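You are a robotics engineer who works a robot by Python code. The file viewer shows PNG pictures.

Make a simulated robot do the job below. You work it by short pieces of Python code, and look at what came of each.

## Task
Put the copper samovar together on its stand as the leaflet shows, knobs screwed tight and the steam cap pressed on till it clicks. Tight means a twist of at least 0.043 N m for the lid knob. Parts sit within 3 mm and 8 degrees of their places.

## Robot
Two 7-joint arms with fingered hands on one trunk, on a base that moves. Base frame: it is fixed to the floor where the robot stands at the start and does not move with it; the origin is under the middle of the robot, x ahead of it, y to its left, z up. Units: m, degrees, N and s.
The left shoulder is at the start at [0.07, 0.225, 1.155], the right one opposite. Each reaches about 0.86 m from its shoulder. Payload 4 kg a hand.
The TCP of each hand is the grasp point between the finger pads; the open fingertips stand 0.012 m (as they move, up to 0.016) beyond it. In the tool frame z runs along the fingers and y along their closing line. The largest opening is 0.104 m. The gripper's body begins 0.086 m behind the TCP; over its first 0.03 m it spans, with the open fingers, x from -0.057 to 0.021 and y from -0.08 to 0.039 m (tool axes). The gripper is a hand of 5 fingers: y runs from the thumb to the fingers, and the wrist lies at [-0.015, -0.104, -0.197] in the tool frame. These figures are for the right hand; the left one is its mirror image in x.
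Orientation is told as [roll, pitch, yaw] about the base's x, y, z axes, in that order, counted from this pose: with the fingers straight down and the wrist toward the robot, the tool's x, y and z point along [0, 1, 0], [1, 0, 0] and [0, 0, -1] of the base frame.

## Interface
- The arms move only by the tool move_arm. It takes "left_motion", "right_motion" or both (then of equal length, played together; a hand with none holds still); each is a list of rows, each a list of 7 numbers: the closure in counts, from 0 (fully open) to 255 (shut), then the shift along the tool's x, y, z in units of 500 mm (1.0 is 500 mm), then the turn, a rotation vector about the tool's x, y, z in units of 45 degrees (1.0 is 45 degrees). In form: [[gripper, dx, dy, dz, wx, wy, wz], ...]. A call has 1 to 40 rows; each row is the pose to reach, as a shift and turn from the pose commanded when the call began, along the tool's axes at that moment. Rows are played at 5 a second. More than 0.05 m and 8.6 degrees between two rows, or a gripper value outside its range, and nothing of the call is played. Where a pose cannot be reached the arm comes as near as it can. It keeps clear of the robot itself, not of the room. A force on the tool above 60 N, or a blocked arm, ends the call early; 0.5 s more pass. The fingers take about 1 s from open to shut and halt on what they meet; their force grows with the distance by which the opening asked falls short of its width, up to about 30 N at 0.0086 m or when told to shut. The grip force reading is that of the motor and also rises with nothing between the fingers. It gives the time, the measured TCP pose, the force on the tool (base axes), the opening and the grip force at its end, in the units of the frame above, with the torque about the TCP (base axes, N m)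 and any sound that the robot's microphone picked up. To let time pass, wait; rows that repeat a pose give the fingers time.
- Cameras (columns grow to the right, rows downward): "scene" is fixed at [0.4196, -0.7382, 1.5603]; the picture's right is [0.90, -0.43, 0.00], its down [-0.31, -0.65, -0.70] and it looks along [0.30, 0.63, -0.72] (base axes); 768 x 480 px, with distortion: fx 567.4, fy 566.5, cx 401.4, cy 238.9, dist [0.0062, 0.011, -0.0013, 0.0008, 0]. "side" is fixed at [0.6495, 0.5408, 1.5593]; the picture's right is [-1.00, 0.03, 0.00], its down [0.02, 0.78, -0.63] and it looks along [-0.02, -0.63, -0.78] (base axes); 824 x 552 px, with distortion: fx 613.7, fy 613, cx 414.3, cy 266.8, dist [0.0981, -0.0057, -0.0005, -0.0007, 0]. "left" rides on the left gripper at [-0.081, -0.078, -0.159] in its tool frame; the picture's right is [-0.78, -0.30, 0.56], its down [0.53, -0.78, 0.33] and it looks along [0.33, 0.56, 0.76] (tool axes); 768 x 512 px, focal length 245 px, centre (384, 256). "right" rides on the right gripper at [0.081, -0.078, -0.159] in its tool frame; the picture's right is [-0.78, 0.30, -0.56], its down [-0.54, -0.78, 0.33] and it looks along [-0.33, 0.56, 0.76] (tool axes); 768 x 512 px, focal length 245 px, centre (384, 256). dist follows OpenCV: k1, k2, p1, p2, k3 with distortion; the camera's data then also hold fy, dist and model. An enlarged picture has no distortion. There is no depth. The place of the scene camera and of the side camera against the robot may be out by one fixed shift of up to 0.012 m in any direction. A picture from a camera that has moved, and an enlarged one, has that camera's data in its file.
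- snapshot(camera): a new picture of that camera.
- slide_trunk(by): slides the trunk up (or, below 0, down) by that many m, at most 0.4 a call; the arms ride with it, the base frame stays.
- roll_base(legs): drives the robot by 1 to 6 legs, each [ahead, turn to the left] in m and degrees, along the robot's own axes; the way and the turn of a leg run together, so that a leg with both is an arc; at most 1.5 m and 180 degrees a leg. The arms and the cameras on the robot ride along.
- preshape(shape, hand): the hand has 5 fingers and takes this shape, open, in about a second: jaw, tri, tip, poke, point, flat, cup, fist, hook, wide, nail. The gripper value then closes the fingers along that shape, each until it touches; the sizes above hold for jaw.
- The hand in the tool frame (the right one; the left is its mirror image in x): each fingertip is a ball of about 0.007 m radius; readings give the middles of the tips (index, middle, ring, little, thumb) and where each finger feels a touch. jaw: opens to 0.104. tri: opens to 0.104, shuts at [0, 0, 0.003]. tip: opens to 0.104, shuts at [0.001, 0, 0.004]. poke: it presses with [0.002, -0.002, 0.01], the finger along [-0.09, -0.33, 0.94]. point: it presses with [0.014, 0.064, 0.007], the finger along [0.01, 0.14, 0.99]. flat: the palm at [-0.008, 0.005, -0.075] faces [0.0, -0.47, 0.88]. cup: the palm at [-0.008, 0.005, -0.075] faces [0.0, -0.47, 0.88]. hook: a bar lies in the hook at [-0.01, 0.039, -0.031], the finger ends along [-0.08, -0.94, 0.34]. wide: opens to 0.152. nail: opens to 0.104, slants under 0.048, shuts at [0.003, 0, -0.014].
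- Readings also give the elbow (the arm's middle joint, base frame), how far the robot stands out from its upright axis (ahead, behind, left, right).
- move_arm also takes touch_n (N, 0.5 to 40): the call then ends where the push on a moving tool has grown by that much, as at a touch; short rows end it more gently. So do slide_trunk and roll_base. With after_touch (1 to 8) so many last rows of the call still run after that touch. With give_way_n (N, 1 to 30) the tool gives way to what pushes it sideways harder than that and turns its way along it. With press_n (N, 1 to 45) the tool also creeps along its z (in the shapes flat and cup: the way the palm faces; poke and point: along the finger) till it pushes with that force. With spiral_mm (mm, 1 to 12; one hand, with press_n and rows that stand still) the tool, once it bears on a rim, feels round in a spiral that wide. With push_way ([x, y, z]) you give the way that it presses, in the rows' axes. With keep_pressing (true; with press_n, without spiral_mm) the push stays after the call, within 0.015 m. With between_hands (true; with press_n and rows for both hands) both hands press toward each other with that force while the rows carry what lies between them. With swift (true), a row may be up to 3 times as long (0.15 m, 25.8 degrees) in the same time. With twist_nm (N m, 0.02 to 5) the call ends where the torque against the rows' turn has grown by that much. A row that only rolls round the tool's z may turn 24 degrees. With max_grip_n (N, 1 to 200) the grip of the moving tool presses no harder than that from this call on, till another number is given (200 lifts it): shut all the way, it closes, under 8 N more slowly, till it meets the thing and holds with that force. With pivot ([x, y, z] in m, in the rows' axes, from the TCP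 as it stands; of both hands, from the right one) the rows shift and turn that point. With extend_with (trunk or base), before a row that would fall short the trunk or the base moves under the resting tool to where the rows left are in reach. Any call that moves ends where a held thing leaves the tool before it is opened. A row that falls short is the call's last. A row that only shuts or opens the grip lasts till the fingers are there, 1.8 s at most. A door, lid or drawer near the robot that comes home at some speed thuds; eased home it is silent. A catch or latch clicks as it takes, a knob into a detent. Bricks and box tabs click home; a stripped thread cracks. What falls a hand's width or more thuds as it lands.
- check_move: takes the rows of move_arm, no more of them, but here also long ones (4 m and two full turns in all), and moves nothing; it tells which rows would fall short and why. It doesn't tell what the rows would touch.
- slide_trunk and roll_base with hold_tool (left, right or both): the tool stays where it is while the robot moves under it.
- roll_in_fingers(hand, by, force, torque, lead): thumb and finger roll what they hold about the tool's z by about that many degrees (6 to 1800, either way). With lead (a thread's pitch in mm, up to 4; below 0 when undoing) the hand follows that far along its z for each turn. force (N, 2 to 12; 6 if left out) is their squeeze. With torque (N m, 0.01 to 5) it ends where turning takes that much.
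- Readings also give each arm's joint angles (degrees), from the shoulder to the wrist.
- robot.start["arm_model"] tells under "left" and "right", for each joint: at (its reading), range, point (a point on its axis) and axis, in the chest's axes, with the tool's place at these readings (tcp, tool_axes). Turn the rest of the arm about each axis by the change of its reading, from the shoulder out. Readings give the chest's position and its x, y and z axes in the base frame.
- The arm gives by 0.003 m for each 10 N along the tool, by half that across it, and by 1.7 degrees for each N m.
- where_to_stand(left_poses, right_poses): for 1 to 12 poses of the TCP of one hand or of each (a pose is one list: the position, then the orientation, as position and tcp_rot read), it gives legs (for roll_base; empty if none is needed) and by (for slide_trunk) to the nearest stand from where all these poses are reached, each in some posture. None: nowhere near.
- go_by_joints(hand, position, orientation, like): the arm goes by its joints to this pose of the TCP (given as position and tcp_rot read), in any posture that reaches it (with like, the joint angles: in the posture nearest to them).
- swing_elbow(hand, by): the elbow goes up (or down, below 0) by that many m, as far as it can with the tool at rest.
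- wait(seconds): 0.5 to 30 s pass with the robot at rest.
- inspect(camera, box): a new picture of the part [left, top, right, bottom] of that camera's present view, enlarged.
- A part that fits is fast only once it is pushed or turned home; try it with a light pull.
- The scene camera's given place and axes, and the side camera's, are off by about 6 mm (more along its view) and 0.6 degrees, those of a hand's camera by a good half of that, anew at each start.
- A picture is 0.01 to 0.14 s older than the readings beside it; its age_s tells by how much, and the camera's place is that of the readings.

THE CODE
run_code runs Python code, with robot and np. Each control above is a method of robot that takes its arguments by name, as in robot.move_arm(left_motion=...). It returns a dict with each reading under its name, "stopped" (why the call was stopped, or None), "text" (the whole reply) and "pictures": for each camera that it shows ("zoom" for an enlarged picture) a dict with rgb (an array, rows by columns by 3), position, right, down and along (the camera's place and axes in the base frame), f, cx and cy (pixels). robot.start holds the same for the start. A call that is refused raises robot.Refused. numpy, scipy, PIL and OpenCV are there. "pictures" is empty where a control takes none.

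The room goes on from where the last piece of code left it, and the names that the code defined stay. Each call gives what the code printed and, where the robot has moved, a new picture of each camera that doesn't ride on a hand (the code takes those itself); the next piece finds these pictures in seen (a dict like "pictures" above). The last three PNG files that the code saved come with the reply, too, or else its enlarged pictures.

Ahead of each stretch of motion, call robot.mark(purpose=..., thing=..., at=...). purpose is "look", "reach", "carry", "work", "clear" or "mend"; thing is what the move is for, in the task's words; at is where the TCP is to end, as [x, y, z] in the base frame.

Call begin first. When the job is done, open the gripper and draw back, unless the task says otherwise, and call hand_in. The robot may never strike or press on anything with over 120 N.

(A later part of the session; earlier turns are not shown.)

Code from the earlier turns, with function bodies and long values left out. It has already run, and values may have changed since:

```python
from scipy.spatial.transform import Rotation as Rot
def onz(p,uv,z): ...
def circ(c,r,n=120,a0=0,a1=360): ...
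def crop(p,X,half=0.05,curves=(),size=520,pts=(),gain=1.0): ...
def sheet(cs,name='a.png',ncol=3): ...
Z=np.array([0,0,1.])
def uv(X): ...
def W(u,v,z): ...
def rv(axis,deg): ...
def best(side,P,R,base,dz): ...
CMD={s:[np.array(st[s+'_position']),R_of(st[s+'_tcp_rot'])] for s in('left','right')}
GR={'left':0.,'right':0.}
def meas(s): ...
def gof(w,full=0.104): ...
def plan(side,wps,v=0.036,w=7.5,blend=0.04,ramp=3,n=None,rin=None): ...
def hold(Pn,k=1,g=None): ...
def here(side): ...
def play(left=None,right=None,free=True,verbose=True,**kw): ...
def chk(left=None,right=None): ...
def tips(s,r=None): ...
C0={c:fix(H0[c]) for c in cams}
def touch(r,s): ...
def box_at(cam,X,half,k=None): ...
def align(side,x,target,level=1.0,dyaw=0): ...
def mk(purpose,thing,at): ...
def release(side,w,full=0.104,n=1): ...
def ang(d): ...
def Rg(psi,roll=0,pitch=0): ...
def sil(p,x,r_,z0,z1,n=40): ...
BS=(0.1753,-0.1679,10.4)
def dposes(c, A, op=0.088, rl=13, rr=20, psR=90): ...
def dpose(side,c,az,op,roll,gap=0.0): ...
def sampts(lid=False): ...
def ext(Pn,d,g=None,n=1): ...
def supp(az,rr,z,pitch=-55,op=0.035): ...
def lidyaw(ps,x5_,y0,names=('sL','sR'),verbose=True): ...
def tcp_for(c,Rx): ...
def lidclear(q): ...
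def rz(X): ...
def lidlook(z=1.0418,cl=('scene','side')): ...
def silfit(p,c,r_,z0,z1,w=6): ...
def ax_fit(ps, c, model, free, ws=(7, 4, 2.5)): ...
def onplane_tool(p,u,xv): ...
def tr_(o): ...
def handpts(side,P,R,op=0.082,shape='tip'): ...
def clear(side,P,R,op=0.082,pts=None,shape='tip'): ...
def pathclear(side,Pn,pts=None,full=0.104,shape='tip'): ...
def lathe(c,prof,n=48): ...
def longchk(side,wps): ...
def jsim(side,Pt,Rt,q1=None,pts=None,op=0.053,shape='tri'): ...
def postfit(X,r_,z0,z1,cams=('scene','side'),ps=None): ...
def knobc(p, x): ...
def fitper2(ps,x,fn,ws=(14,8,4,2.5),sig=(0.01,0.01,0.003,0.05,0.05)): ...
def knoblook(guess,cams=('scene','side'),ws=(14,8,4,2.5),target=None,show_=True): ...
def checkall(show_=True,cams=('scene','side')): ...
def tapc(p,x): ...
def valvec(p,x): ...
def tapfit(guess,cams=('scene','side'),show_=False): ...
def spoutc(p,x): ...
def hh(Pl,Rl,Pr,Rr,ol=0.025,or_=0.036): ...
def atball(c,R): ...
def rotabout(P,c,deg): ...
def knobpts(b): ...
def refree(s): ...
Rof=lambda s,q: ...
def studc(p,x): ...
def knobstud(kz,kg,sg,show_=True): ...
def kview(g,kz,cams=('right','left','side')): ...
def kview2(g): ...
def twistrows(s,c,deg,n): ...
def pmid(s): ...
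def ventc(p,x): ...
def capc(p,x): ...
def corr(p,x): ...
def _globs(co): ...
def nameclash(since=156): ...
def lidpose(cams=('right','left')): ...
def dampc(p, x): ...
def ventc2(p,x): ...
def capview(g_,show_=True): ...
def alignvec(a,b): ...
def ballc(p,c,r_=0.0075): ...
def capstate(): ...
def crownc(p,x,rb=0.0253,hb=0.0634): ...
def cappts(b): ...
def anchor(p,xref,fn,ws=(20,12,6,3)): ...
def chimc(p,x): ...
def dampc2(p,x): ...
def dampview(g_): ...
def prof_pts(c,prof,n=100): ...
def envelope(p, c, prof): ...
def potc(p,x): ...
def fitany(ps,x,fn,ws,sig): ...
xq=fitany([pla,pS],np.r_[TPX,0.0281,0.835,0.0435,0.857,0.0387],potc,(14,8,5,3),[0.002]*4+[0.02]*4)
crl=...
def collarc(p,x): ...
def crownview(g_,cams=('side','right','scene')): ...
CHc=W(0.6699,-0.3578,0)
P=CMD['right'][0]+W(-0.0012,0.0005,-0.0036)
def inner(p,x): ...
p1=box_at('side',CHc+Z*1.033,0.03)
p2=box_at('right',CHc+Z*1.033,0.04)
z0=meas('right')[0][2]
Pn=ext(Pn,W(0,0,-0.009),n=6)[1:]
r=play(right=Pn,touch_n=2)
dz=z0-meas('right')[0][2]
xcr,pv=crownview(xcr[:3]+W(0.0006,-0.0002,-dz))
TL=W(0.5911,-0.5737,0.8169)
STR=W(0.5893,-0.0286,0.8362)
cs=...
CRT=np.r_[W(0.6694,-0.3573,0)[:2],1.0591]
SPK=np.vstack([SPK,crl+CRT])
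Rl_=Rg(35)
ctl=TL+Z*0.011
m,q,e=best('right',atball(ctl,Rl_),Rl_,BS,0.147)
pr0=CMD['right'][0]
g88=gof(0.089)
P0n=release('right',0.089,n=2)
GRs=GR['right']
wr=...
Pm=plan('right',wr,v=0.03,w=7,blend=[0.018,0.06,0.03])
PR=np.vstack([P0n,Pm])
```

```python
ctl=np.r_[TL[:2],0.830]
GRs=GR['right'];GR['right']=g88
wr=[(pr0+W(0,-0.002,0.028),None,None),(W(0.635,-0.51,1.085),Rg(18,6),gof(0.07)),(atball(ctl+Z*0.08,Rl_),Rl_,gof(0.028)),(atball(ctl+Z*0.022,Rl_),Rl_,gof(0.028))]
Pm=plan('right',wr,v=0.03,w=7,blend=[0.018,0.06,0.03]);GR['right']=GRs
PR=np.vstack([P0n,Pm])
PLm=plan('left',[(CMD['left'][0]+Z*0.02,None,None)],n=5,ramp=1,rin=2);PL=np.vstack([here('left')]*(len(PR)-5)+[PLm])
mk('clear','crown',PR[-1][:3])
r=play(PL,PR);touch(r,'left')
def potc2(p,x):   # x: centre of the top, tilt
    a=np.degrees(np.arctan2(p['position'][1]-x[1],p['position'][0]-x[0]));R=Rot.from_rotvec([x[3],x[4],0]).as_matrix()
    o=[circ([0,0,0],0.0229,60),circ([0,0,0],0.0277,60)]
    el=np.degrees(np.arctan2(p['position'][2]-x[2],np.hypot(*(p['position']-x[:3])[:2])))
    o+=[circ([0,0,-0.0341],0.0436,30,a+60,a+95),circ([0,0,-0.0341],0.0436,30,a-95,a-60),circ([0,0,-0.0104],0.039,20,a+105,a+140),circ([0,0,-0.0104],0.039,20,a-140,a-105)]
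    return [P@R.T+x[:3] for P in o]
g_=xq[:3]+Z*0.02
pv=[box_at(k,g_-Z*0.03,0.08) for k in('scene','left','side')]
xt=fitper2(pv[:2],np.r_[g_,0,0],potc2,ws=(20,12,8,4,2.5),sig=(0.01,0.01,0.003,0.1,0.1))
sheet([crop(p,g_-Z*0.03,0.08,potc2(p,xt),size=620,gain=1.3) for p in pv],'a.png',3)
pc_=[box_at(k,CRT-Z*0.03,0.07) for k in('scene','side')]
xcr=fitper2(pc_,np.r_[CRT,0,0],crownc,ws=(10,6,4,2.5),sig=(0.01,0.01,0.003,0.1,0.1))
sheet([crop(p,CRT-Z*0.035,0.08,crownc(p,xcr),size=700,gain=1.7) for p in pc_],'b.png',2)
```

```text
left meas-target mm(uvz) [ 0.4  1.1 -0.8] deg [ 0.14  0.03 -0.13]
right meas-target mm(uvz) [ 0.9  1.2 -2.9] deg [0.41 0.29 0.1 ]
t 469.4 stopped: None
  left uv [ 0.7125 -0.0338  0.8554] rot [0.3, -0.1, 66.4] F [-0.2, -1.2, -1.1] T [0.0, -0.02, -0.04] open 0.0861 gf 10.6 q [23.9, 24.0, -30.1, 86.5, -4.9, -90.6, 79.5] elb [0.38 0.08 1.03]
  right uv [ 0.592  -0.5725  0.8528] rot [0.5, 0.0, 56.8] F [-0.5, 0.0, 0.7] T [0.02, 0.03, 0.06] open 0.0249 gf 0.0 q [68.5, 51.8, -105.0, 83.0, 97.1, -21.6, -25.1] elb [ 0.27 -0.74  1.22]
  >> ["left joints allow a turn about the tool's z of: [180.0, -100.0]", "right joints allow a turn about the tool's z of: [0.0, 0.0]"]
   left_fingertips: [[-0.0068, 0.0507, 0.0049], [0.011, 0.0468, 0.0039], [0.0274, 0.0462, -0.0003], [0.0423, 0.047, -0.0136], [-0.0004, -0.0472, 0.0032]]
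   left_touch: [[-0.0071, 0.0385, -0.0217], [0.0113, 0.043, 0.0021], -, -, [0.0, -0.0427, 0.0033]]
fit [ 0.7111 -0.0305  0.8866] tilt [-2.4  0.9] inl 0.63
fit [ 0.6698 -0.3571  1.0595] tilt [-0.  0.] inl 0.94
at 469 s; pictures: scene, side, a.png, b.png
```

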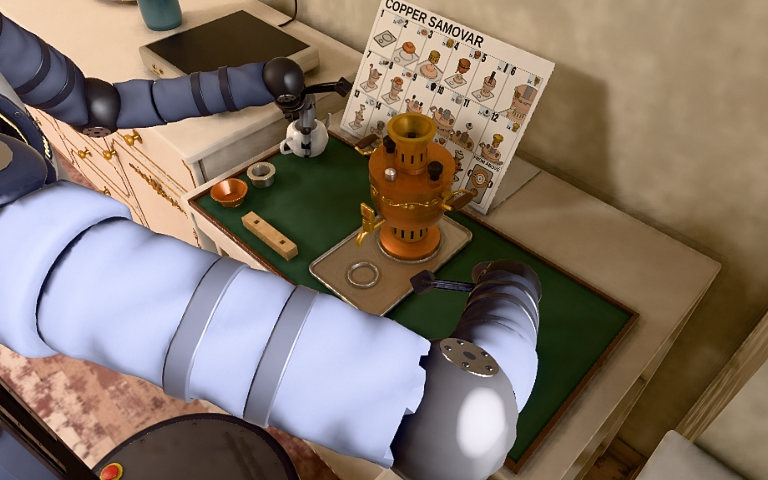

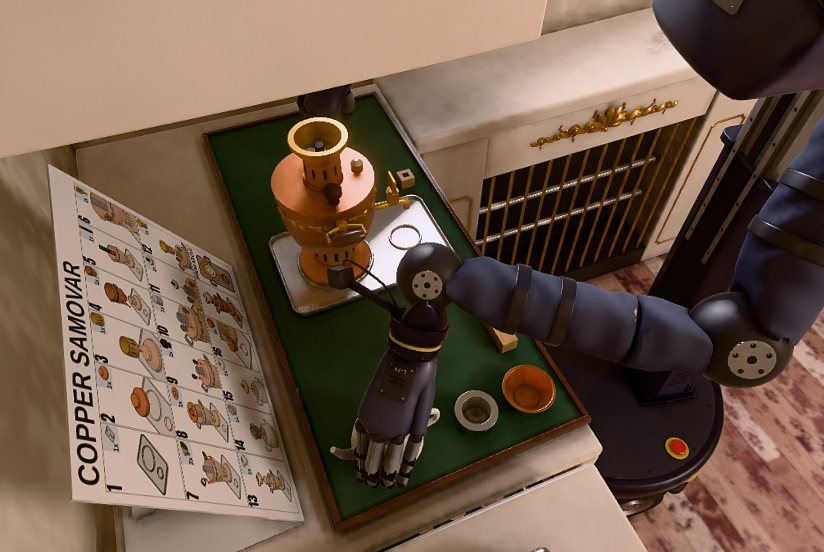

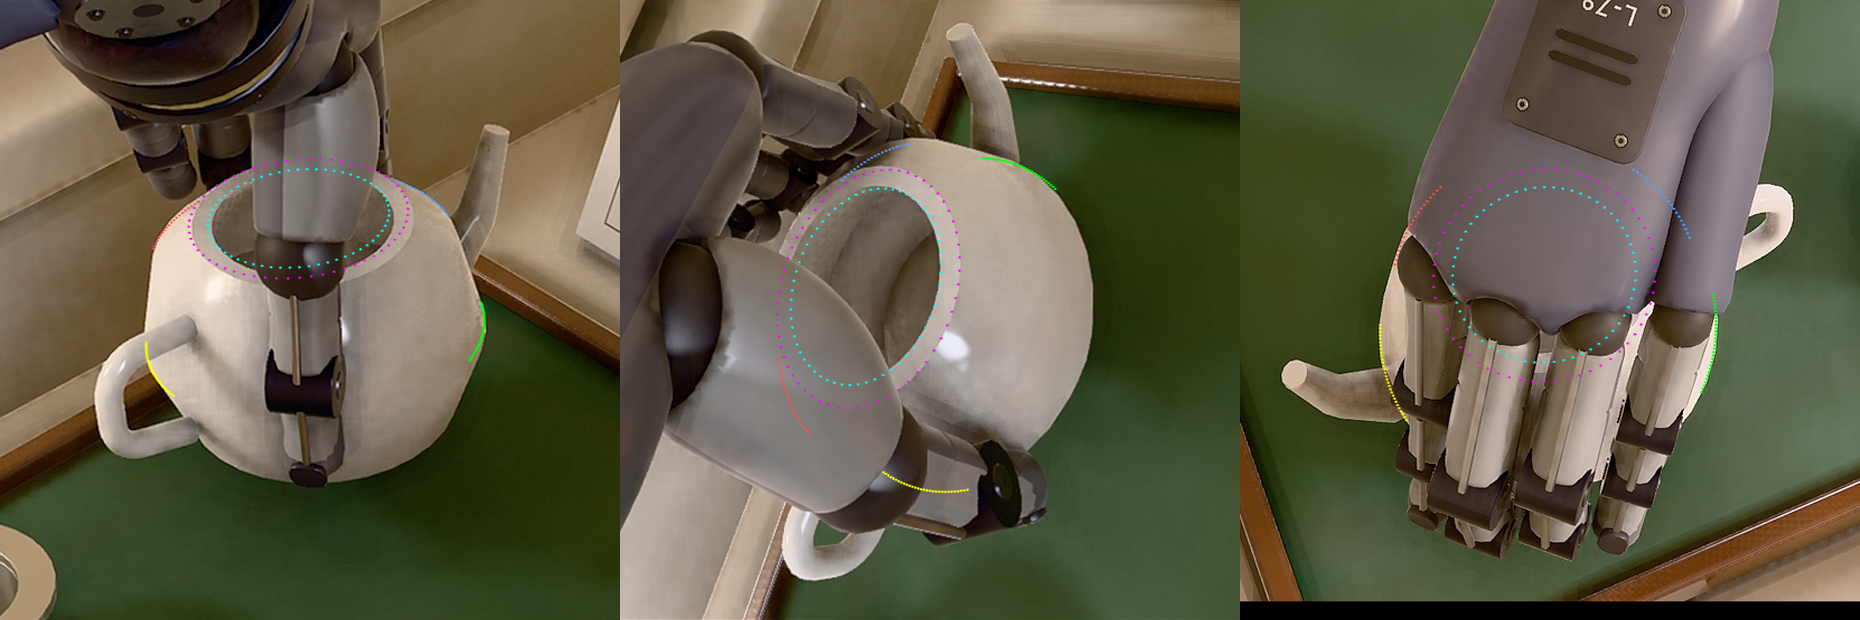

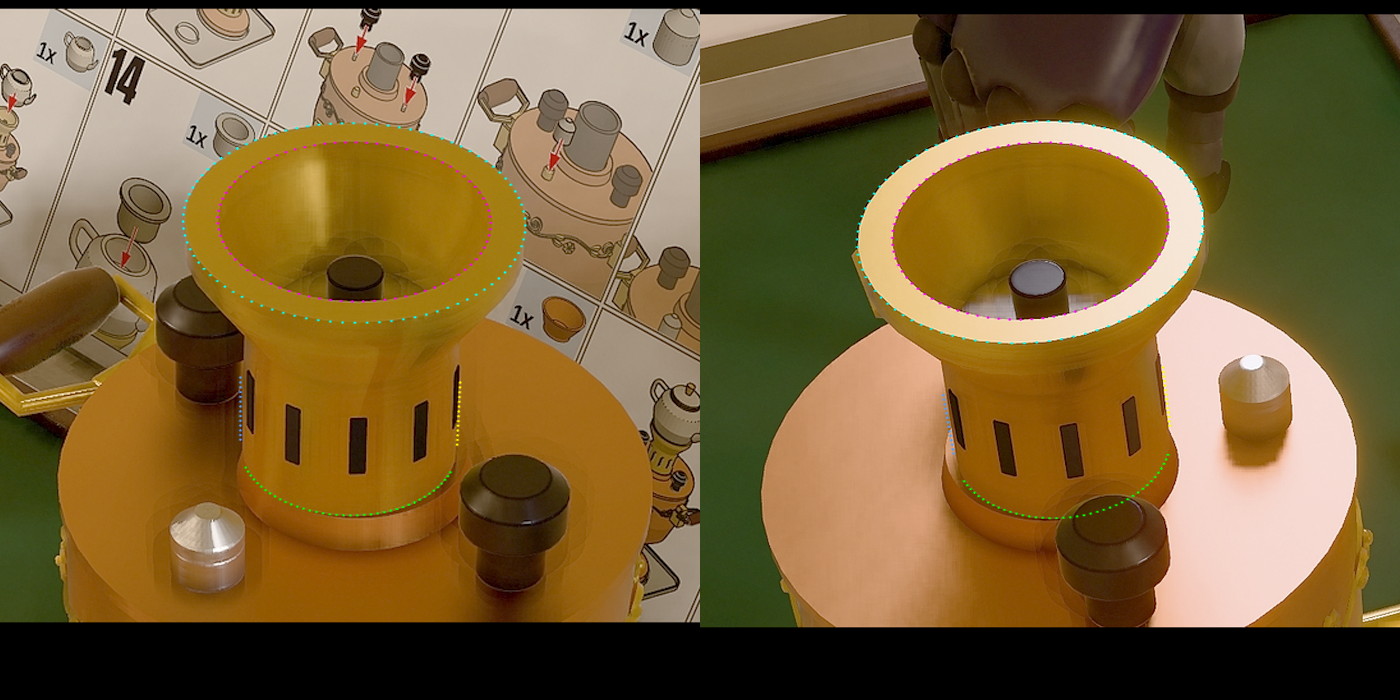

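```python
CRT=xcr[:3].copy()
def tlc(p,x):  # x: centre of the rim's upper edge
    a=np.degrees(np.arctan2(p['position'][1]-x[1],p['position'][0]-x[0]));R=Rot.from_rotvec([x[3],x[4],0]).as_matrix()
    return [circ([0,0,0],0.026,90)@R.T+x[:3],circ([0,0,KT],0.0066,30)@R.T+x[:3],circ([0,0,-0.003],0.026,30,a-60,a+60)@R.T+x[:3]]
KT=0.018
pr_=box_at('right',TL,0.04)
def tlc_(p,x): return [circ(x[:3],0.026,90),circ(x[:3]+Z*x[3],x[4],30)]
y_=fitany([C0['scene'],C0['side']],np.r_[TL,0.018,0.0066],tlc_,(8,5,3),[0.002,0.002,0.002,0.01,0.01]);print(uv(y_[:3]).round(4),y_[3:].round(4));KT=y_[3]
xl=fitper2([pr_],np.r_[TL,0,0],tlc,ws=(20,12,6,3),sig=(0.01,0.01,0.00002,0.001,0.001))
sheet([crop(pr_,TL+Z*0.015,0.045,tlc(pr_,xl),size=620,gain=1.2,pts=list(tips('right')[[0,4]])),crop(C0['scene'],TL,0.035,tlc(C0['scene'],np.r_[TL,0,0]),size=620)],'a.png',2)
print(uv(pmid('right')).round(4))
pm,Rm=meas('left');tin=Rm.T@(W(0.7108,-0.031,0.8882)-pm);print(tin)
Rt1=Rg(45-89.5);Pt1=CRT+Z*(0.0612+0.009)-Rt1@tin;pl0=CMD['left'][0]
wl=[(pl0+W(0,-0.004,0.07),None,None),(W(0.69,-0.15,1.10),Rg(0),None),(Pt1+W(0.002,0.03,0.028),Rg(-40),None),(Pt1,Rt1,None)]
PL=plan('left',wl,v=0.026,w=6,blend=[0.04,0.07,0.022],ramp=3)
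potl=np.vstack([circ([0,0,z],r_,24) for z,r_ in[(-0.0612,0.029),(-0.05,0.035),(-0.0341,0.0436),(-0.0104,0.039)]]+[np.array([W(a,0,z) for a,z in[(0.05,-0.04),(0.06,-0.03),(0.066,-0.006),(-0.06,-0.012),(-0.069,-0.02),(-0.066,-0.04)]])])
Rl0=CMD['left'][1]
print(len(PL),pathclear('left',PL,SPK,shape='jaw'),[round(1000*np.linalg.norm(SPK[None]-(potl@(Rof('left',q)@Rl0.T).T+q[:3]+Rof('left',q)@tin)[:,None],axis=2).min()) for q in PL],sep='\n');r_=chk(left=PL)
```

```text
inl 0.92
[ 0.5911 -0.5737  0.8169] [0.0192 0.0066]
fit [ 0.5907 -0.5741  0.8169] tilt [-0.   0.1] inl 0.9
[ 0.5907 -0.573   0.8493]
[ 0.0034  0.0009 -0.0328]
22
[78.7, 84.0, 93.8, 107.0, 118.6, 130.9, 130.7, 135.7, 133.6, 131.7, 128.0, 123.6, 119.2, 109.2, 86.9, 67.5, 54.2, 51.2, 49.3, 41.0, 34.4, 30.5]
[196, 190, 181, 170, 156, 140, 126, 116, 111, 109, 104, 101, 97, 90, 70, 49, 34, 34, 32, 23, 14, 13]
check 22 rows: every row is in reach
left fingertips at the last pose, as now bent (base frame): [[0.797, -0.112, 1.091], [0.8, -0.095, 1.092], [0.806, -0.079, 1.096], [0.812, -0.067, 1.11], [0.709, -0.069, 1.093]]
at 469 s; pictures: scene, side, a.png
```

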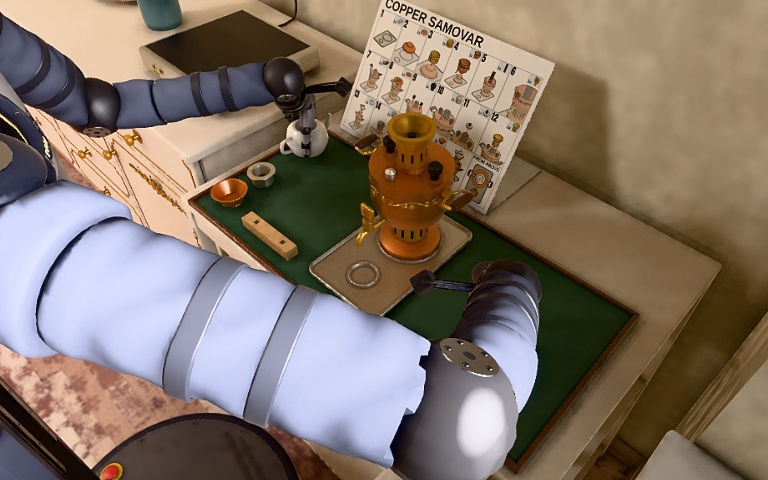

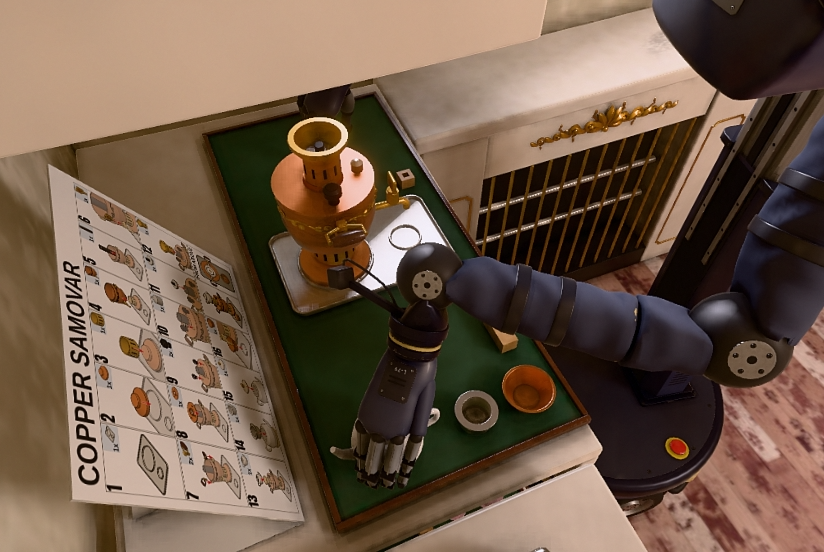

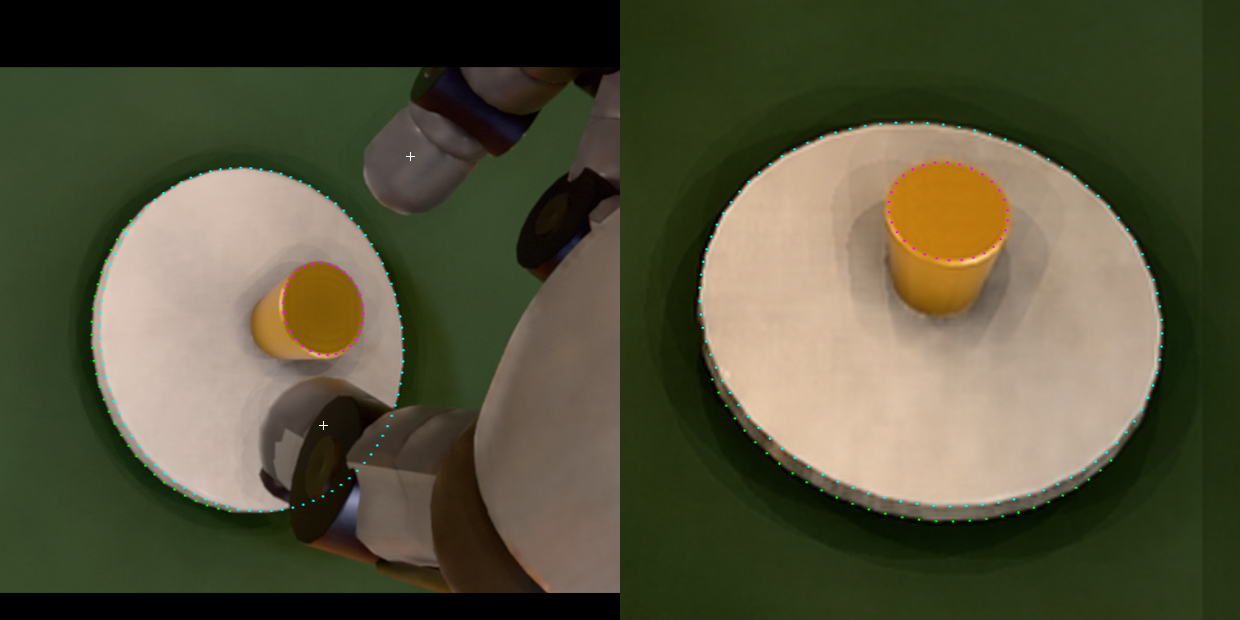

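```python
Ptl=W(0.5910,-0.5738,0.8310)-Rl_@np.array([0,-0.0008,0.0034])
PR=hold(plan('right',[(Ptl,Rl_,None)],n=6,ramp=2,rin=2),2);PR=hold(PR,len(PL)-len(PR),255)
mk('carry','teapot',Pt1-Z*0.013)
r=play(PL,PR,max_grip_n=10);touch(r,'left');touch(r,'right')
pm,Rm=meas('left');g_=pm+Rm@tin
def crtop(p,x):
    a=np.degrees(np.arctan2(p['position'][1]-x[1],p['position'][0]-x[0]))
    return [circ(x[:3],0.038,50,a-70,a+70),circ(x[:3]-Z*0.0718,0.0701,90,a-70,a+70)]
def potview(g_,tilt=(0,0)):
    pv=[box_at(k,g_-Z*0.04,0.085) for k in('scene','left','side')]
    pv[1]=anchor(pv[1],np.r_[CRT,0,0],lambda p,x:crtop(p,x)[1:],ws=(12,6,3))
    xt=fitper2(pv,np.r_[g_,tilt],potc2,ws=(20,12,8,4,2.5),sig=(0.01,0.01,0.003,0.1,0.1))
    Rx=Rot.from_rotvec([xt[3],xt[4],0]).as_matrix();b=xt[:3]+Rx@np.array([0,0,-0.0612]);print('bottom off',(uv(b-CRT)*1000).round(1))
    sheet([crop(p,g_-Z*0.04,0.08,potc2(p,xt)+crtop(p,np.r_[CRT,0,0]),size=620,gain=1.5) for p in pv],'a.png',3);return xt,pv
xt,pv=potview(g_)
```

```text
left meas-target mm(uvz) [ 0.5 -0.6 -1.4] deg [ 0.07  0.07 -0.2 ]
right meas-target mm(uvz) [-0.5 -1.8 -0.4] deg [ 0.14 -0.02  0.2 ]
t 474.4 stopped: None
  left uv [ 0.6674 -0.3594  1.0955] rot [0.0, 0.1, -23.0] F [-0.1, -0.5, -1.0] T [-0.02, 0.02, 0.01] open 0.0845 gf 10.0 q [57.7, 10.8, -48.0, 93.1, 38.8, -87.4, 22.5] elb [ 0.5  -0.02  1.14]
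  right uv [ 0.5911 -0.5751  0.834 ] rot [0.1, -0.1, 56.9] F [0.3, -1.1, 1.5] T [0.01, 0.02, 0.01] open 0.0058 gf 9.4 q [65.9, 50.3, -104.1, 80.3, 98.0, -20.2, -27.5] elb [ 0.28 -0.73  1.21]
  >> ["left joints allow a turn about the tool's z of: [110.0, -60.0]", "right joints allow a turn about the tool's z of: [0.0, 0.0]"]
   left_fingertips: [[-0.0054, 0.0515, 0.0051], [0.011, 0.0468, 0.0039], [0.0274, 0.0462, -0.0003], [0.0423, 0.047, -0.0136], [-0.0004, -0.0479, 0.0031]]
   left_touch: [[-0.0071, 0.0385, -0.021], [0.0111, 0.0423, 0.0031], -, -, [-0.0006, -0.0416, 0.0035]]
   right_fingertips: [[0.0007, 0.0094, 0.0038], [-0.0082, -0.0023, -0.0584], [-0.0253, -0.005, -0.0649], [-0.0364, -0.0062, -0.0697], [0.0003, -0.0123, 0.0032]]
   right_touch: [[0.0005, 0.0059, 0.006], -, -, -, [0.0008, -0.0092, 0.0039]]
fit [ 0.6703 -0.3565  1.0595] tilt [0. 0.] inl 0.89
fit [ 0.6702 -0.3588  1.1283] tilt [0.1 1.7] inl 0.53
bottom off [-1.5 -1.5  7.7]
at 474 s; pictures: scene, side, a.png
```

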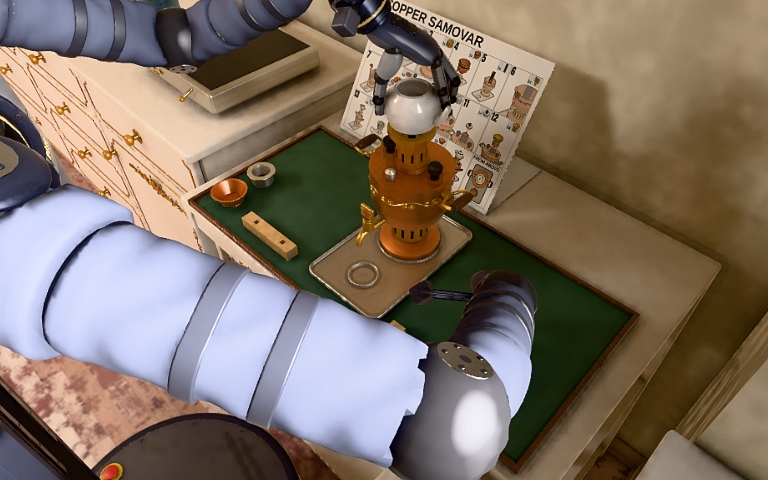

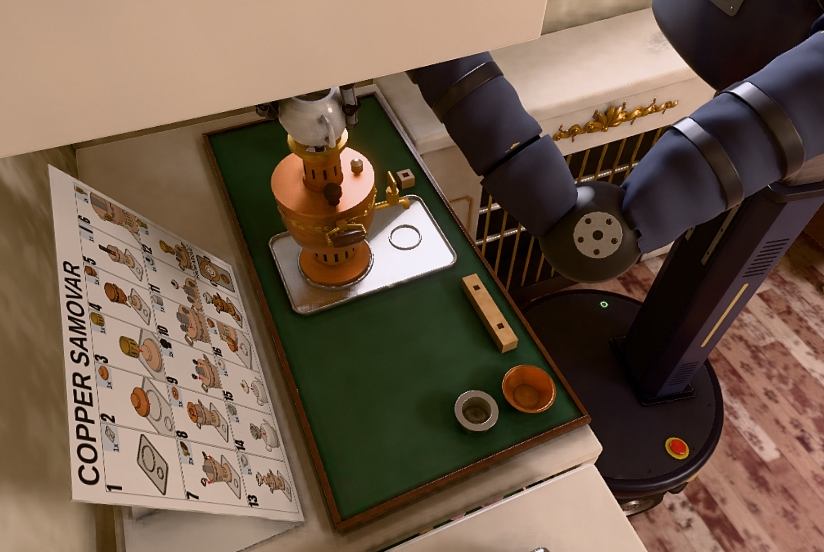

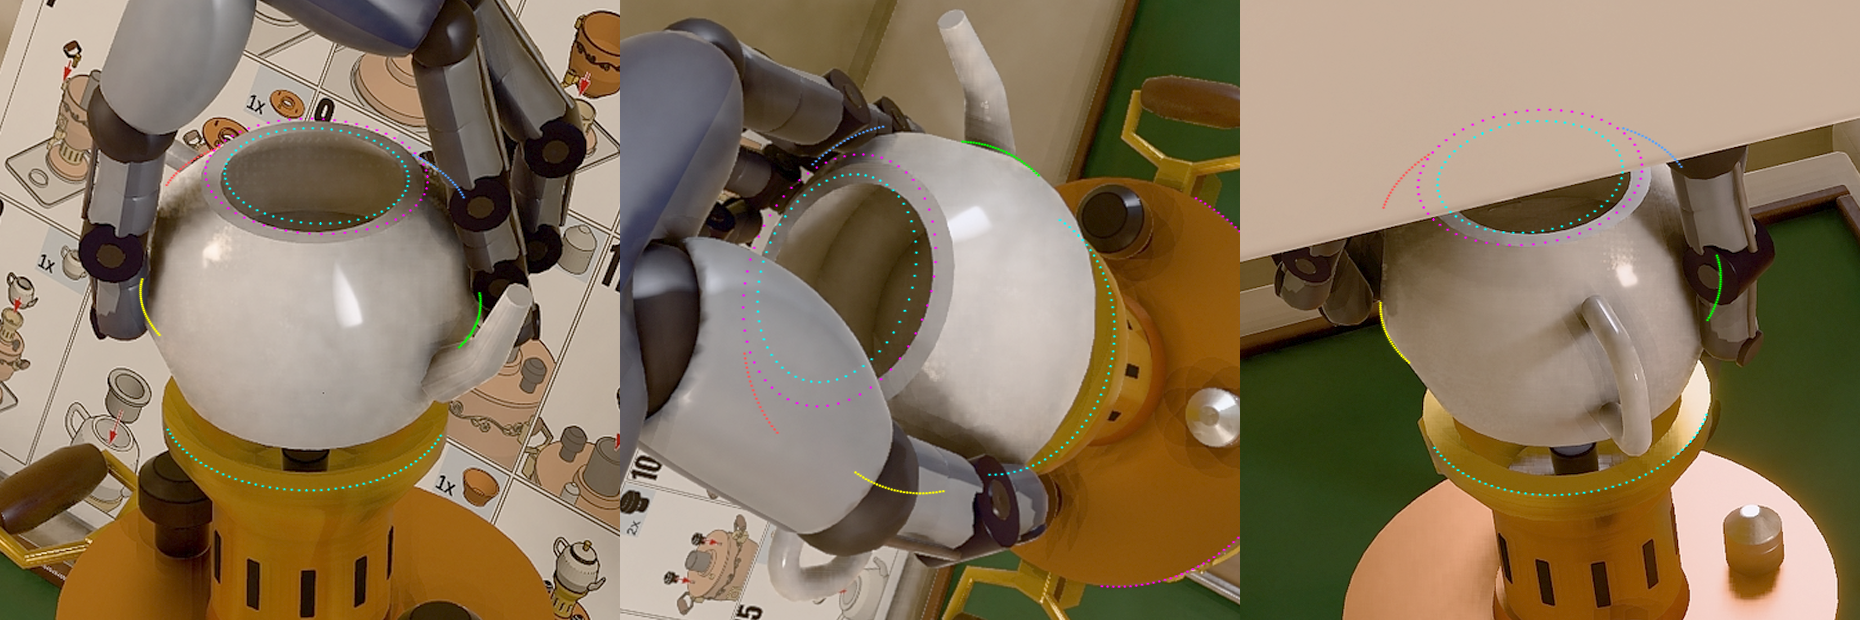

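```python
def potc3(p,x):
    a=np.degrees(np.arctan2(p['position'][1]-x[1],p['position'][0]-x[0]));R=Rot.from_rotvec([x[3],x[4],0]).as_matrix()
    if p['cam']=='left': o=[circ([0,0,0],0.0229,60,a-30,a+130),circ([0,0,0],0.0277,60,a-30,a+110),circ([0,0,-0.0341],0.0436,50,a-30,a+80)]
    elif p['cam']=='side': o=[circ([0,0,0],0.0229,30,a-60,a+70),circ([0,0,0],0.0277,30,a-55,a+70),circ([0,0,-0.0341],0.0436,12,a-90,a-65)]
    else: o=[circ([0,0,0],0.0229,70),circ([0,0,0],0.0277,40,a-80,a+80)]
    return [P@R.T+x[:3] for P in o]
bestx=None
for tl0 in[(0,0),(3,-3),(5,-5)]:
    t_=W(np.radians(tl0[0]),np.radians(tl0[1]),0)[:2]
    x0_=np.r_[W(0.668,-0.361,1.128),t_]
    xt=fitper2(pv,x0_,potc3,ws=(25,16,10,6,4,2.5),sig=(0.01,0.01,0.003,0.2,0.2))
Rx=Rot.from_rotvec([xt[3],xt[4],0]).as_matrix();b=xt[:3]+Rx@np.array([0,0,-0.0612]);print('bottom off',(uv(b-CRT)*1000).round(1))
sheet([crop(p,g_-Z*0.035,0.065,potc3(p,xt)+[circ([0,0,-0.0612],0.029,70)@Rx.T+xt[:3],circ([0,0,-0.0341],0.0436,70)@Rx.T+xt[:3]],size=620,gain=1.5) for p in pv],'a.png',3)
```

```text
fit [ 0.6673 -0.3581  1.127 ] tilt [1.1 1.2] inl 0.74
fit [ 0.6644 -0.3574  1.1308] tilt [ 0.5 -2. ] inl 0.69
fit [ 0.6645 -0.3574  1.1308] tilt [ 0.5 -2. ] inl 0.69
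bottom off [-3.3  0.2 10.2]
at 474 s; pictures: a.png
```

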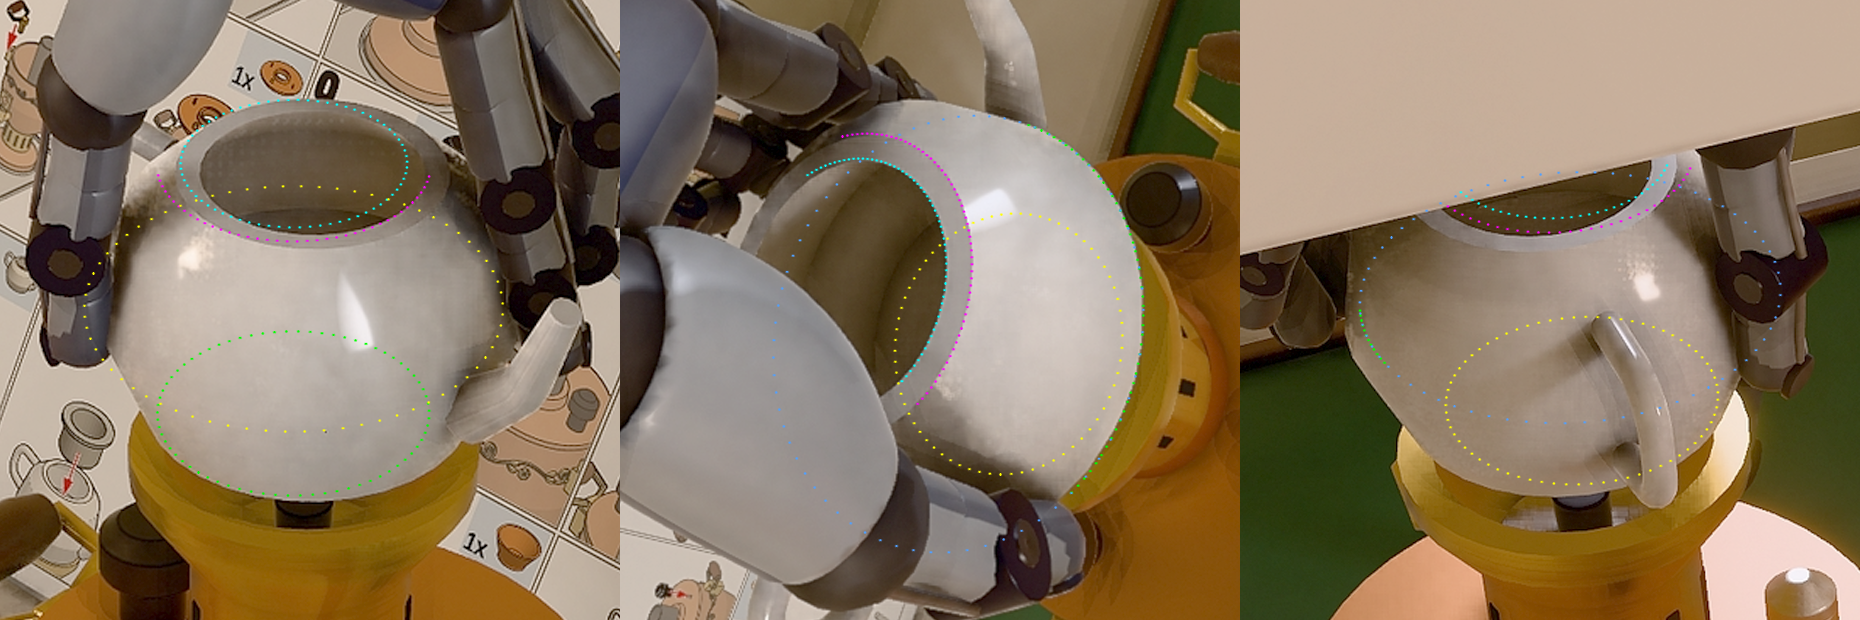

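```python
cs=[crop(p,g_-Z*0.035,0.065,size=620) for p in pv]
for z_ in(1.126,1.128,1.130): print(z_,uv(onz(cs[0],np.array([313.,171]),z_)).round(4))
X0=onz(cs[0],np.array([313.,171]),1.1275)
xt=fitper2([pv[0],pv[2]],np.r_[X0,0,0],potc3,ws=(6,4,2.5),sig=(0.01,0.01,0.003,0.2,0.2))
xl_=fitper2([pv[1]],np.r_[xt[:3]+W(-0.002,0,0),xt[3:]],potc3,ws=(20,12,6,4,2.5),sig=(0.01,0.01,0.00002,0.2,0.2))
Rx=Rot.from_rotvec([xt[3],xt[4],0]).as_matrix();b=xt[:3]+Rx@np.array([0,0,-0.0612]);print('bottom off',(uv(b-CRT)*1000).round(1))
def ex_(x): R=Rot.from_rotvec([x[3],x[4],0]).as_matrix();return [circ([0,0,-0.0612],0.029,70)@R.T+x[:3],circ([0,0,-0.0341],0.0436,70)@R.T+x[:3]]
sheet([crop(p,g_-Z*0.035,0.065,potc3(p,x_)+ex_(x_),size=620,gain=1.5) for p,x_ in zip(pv,(xt,xl_,xt))],'a.png',3)
```

```text
1.126 [ 0.6706 -0.3574  1.126 ]
1.128 [ 0.6681 -0.3595  1.128 ]
1.13 [ 0.6656 -0.3617  1.13  ]
fit [ 0.6686 -0.3587  1.1271] tilt [-0.2 -1. ] inl 0.98
fit [ 0.6667 -0.3577  1.1271] tilt [-0.  -0.7] inl 0.99
bottom off [-0.2 -1.9  6.5]
at 474 s; pictures: a.png
```

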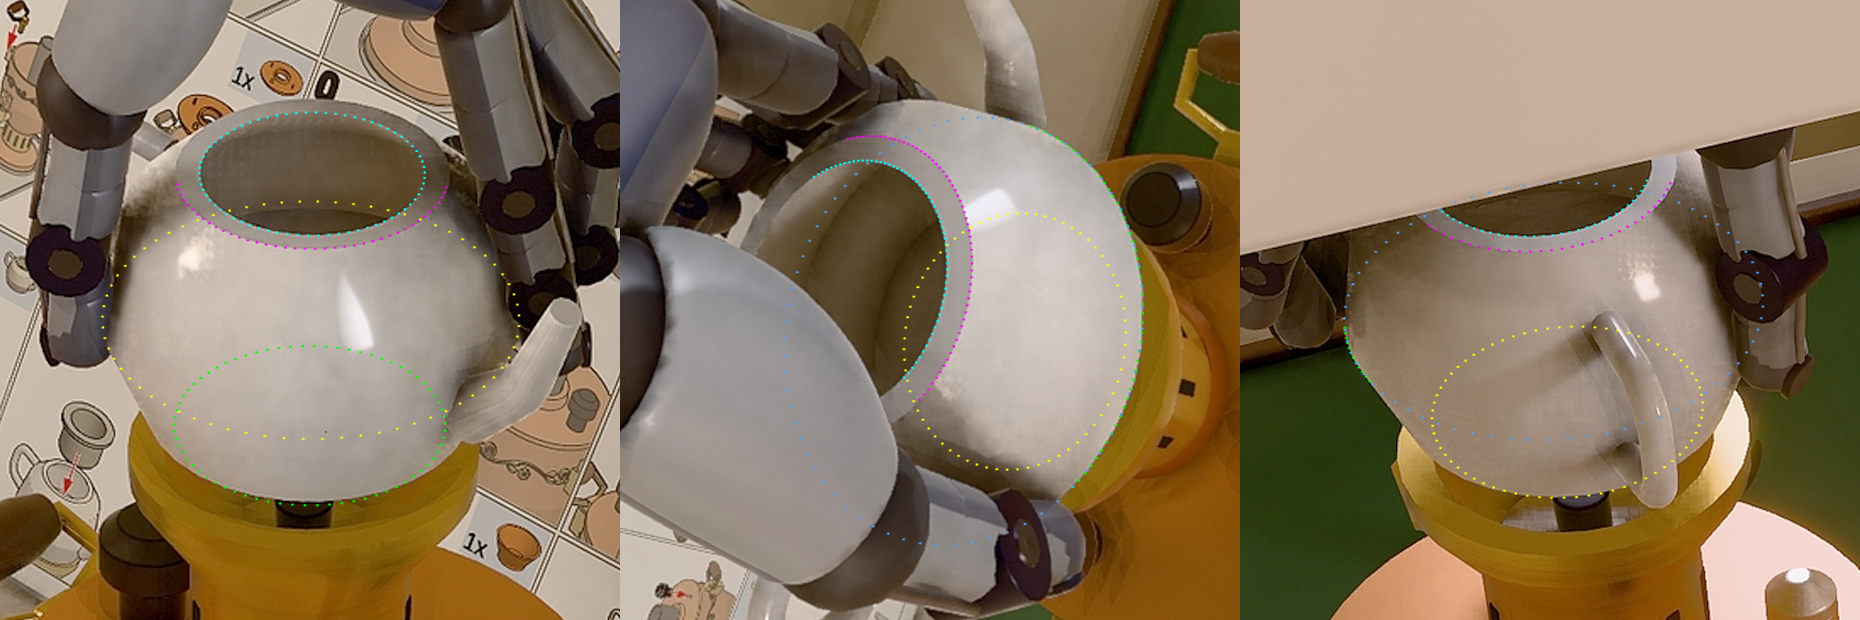

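```python
sp_=onz(cs[0],np.array([564.,313]),xt[2]-0.0061);az1=ang(sp_-xt[:3]);print('spout az scene',az1,np.linalg.norm((sp_-xt[:3])[:2]))
cl_=crop(pv[1],g_-Z*0.04,0.08,size=620);sp2=onz(cl_,np.array([952.-620,20]),xt[2]-0.0061);az2=ang(sp2-xl_[:3]);print('left cam',az2,np.linalg.norm((sp2-xl_[:3])[:2]))
dy=-90-(az1+az2)/2;print('dyaw',dy)
assert abs(dy)<6
P,R=align('left',xt,CRT+Z*(0.0612+0.0025),level=0.9,dyaw=dy)
Pn=ext(plan('left',[(P,R,None)],n=3,ramp=1),W(0,0,-0.012),n=9)
z0=meas('left')[0][2]
mk('carry','teapot',P-Z*0.006)
r=play(left=Pn,touch_n=2);touch(r,'left')
dz=z0-meas('left')[0][2];print('down',round(dz*1000,1))
def potview2(g_):
    pv=[box_at(k,g_-Z*0.04,0.085) for k in('scene','left','side')]
    xt=fitper2([pv[0],pv[2]],np.r_[g_,0,0],potc3,ws=(9,6,4,2.5),sig=(0.01,0.01,0.003,0.2,0.2))
    Rx=Rot.from_rotvec([xt[3],xt[4],0]).as_matrix();b=xt[:3]+Rx@np.array([0,0,-0.0612]);print('bottom off',(uv(b-CRT)*1000).round(1))
    sheet([crop(p,g_-Z*0.04,0.07,potc3(p,xt)+crtop(p,np.r_[CRT,0,0]),size=620,gain=1.5) for p in pv],'a.png',3);return xt,pv
xt,pv=potview2(np.r_[CRT[:2],1.1271-dz])
```

```text
spout az scene -86.92713415038544 0.06419616718553657
left cam -87.75058393887097 0.06629171094339968
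dyaw -2.661140955371792
left meas-target mm(uvz) [-0.3 -2.   3.4] deg [0.07 0.11 0.03]
t 477.2 stopped: stopped in row 11 (left hand): the force on the tool changed by as much as was asked; the commanded pose now lies on the row's line, as far along as the tool got
  left uv [ 0.6675 -0.3592  1.0838] rot [-0.5, 0.9, -25.5] F [0.1, 0.4, -1.3] T [0.0, 0.01, -0.01] open 0.0845 gf 9.7 q [56.9, 11.3, -47.8, 91.8, 40.6, -85.7, 19.2] elb [ 0.5  -0.02  1.14]
  >> ["left joints allow a turn about the tool's z of: [100.0, -130.0]", "stopped in row 11 (left hand): the force on the tool changed by as much as was asked; the commanded pose now lies on the row's line, as far along as the tool got"]
   left_fingertips: [[-0.0054, 0.0515, 0.0051], [0.011, 0.0468, 0.0039], [0.0274, 0.0462, -0.0003], [0.0423, 0.047, -0.0136], [-0.0004, -0.0479, 0.0031]]
   left_touch: [[-0.0075, 0.0379, -0.0217], [0.0109, 0.0421, 0.002], -, -, [-0.0013, -0.0415, 0.0028]]
down 11.7
fit [ 0.6705 -0.3565  1.1154] tilt [-0.1 -0. ] inl 0.99
bottom off [ 0.7  0.5 -5.3]
at 477 s; pictures: scene, side, a.png
```

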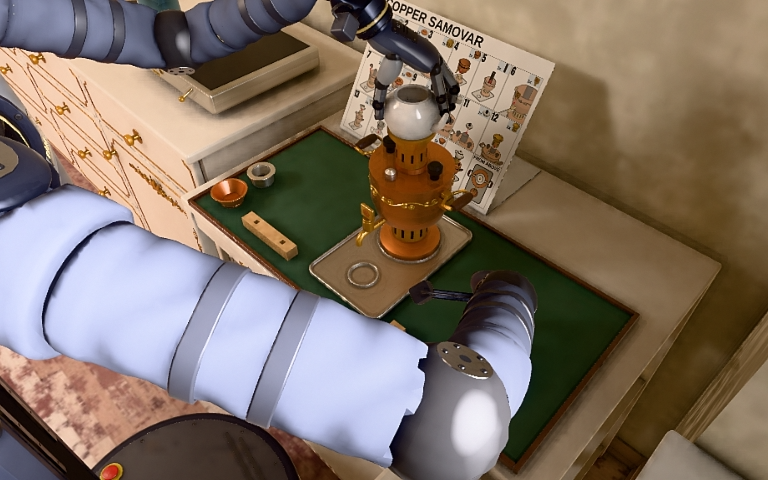

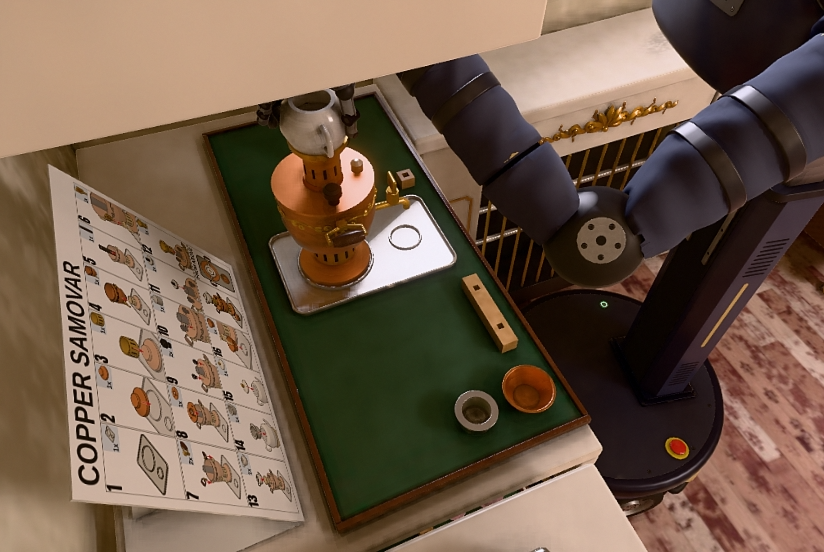

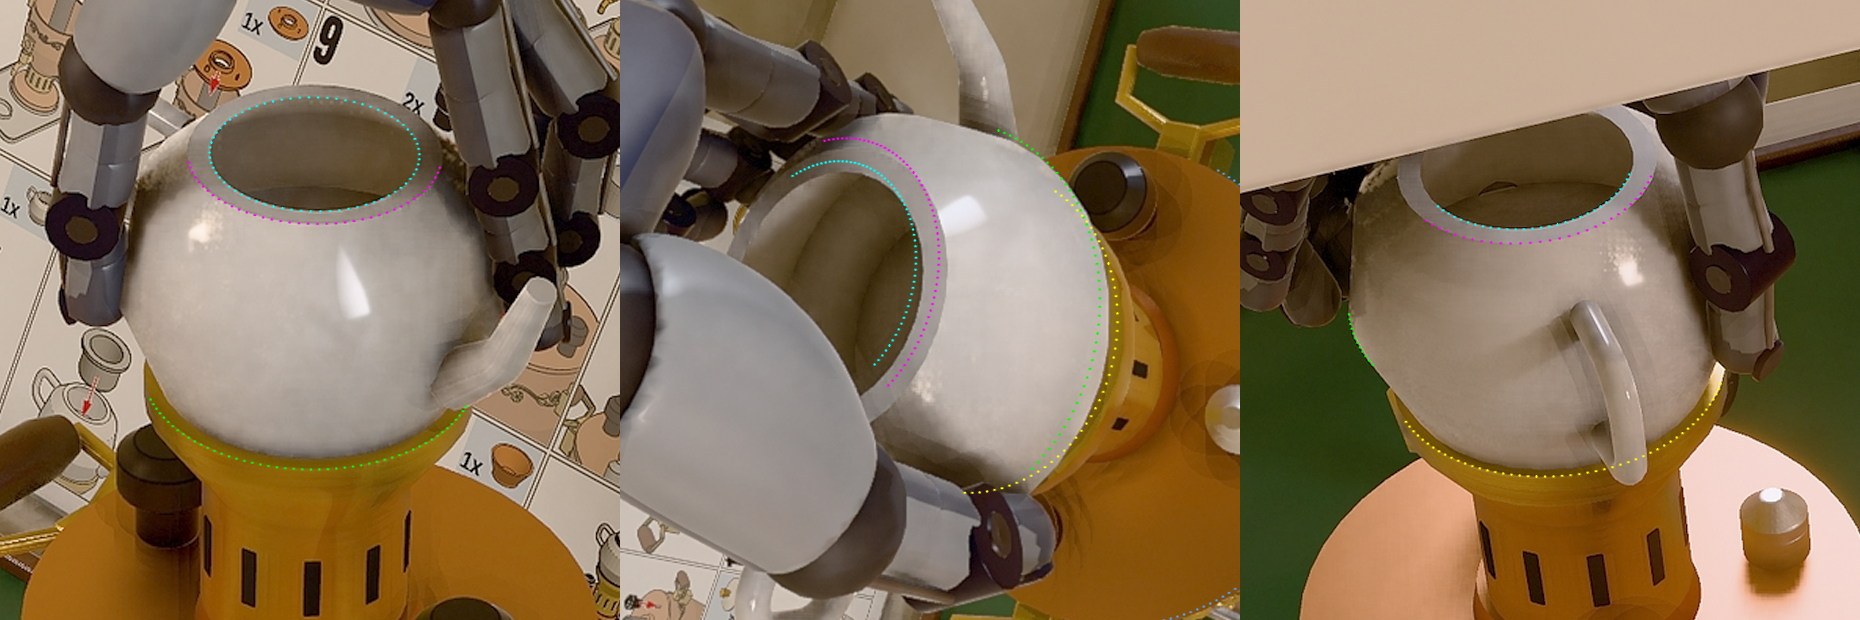

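```python
def strc_(p,x):
    a=np.degrees(np.arctan2(p['position'][1]-x[1],p['position'][0]-x[0]))
    return [circ(x[:3],x[3],80),circ(x[:3],x[4],60),circ(x[:3]-Z*x[5],x[3],30,a-50,a+50),circ(np.r_[x[:2],0.8088],x[6],30,a-55,a+55)]
pst=[box_at(k,STR-Z*0.01,0.04) for k in('scene','side')]
ys=fitany(pst,np.r_[STR,0.028,0.0189,0.003,0.021],strc_,(8,5,3),[0.002,0.002,0.002,0.002,0.002,0.002,0.004]);print(uv(ys[:3]).round(4),ys[3:].round(4))
sheet([crop(p,STR-Z*0.012,0.036,strc_(p,ys)+sil(p,np.r_[ys[:3],0,0],0.022,-0.024,-0.008,12),size=700,gain=1.5) for p in pst],'a.png',2)
STR=ys[:3].copy();PT=xt[:3].copy()
POTS=potl@rv(Z,-90).T+PT;POTS=np.vstack([POTS,circ(PT,0.0277,30)])
Rs=Rg(-48);Ps=np.r_[STR[:2],0.90];pl0=CMD['left'][0]
P0n=release('left',0.104,n=3);GRs=GR['left'];GR['left']=0
wl=[(pl0+W(0,0,0.068),None,None),(W(0.625,-0.22,1.15),Rs,None),(Ps+W(0.002,-0.02,0.06),Rs,None),(Ps,Rs,None)]
Pm=plan('left',wl,v=0.034,w=7,blend=[0.02,0.08,0.04]);GR['left']=GRs
PL=np.vstack([P0n,Pm]);print(len(PL),pathclear('left',PL,np.vstack([SPK,POTS]),shape='jaw'));r_=chk(left=PL)
```

```text
inl 0.98
[ 0.5894 -0.0285  0.8364] [0.028  0.0189 0.     0.0212]
22 [9.4, 9.4, 9.4, 10.1, 13.7, 23.1, 27.4, 23.4, 23.6, 30.0, 31.4, 42.9, 62.4, 80.8, 85.8, 90.3, 104.4, 121.7, 135.4, 145.7, 153.3, 157.6]
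check 22 rows: every row is in reach
left fingertips at the last pose, as now bent (base frame): [[0.601, 0.167, 0.896], [0.605, 0.183, 0.897], [0.612, 0.198, 0.901], [0.619, 0.211, 0.915], [0.514, 0.214, 0.898]]
at 477 s; pictures: scene, side, a.png
```

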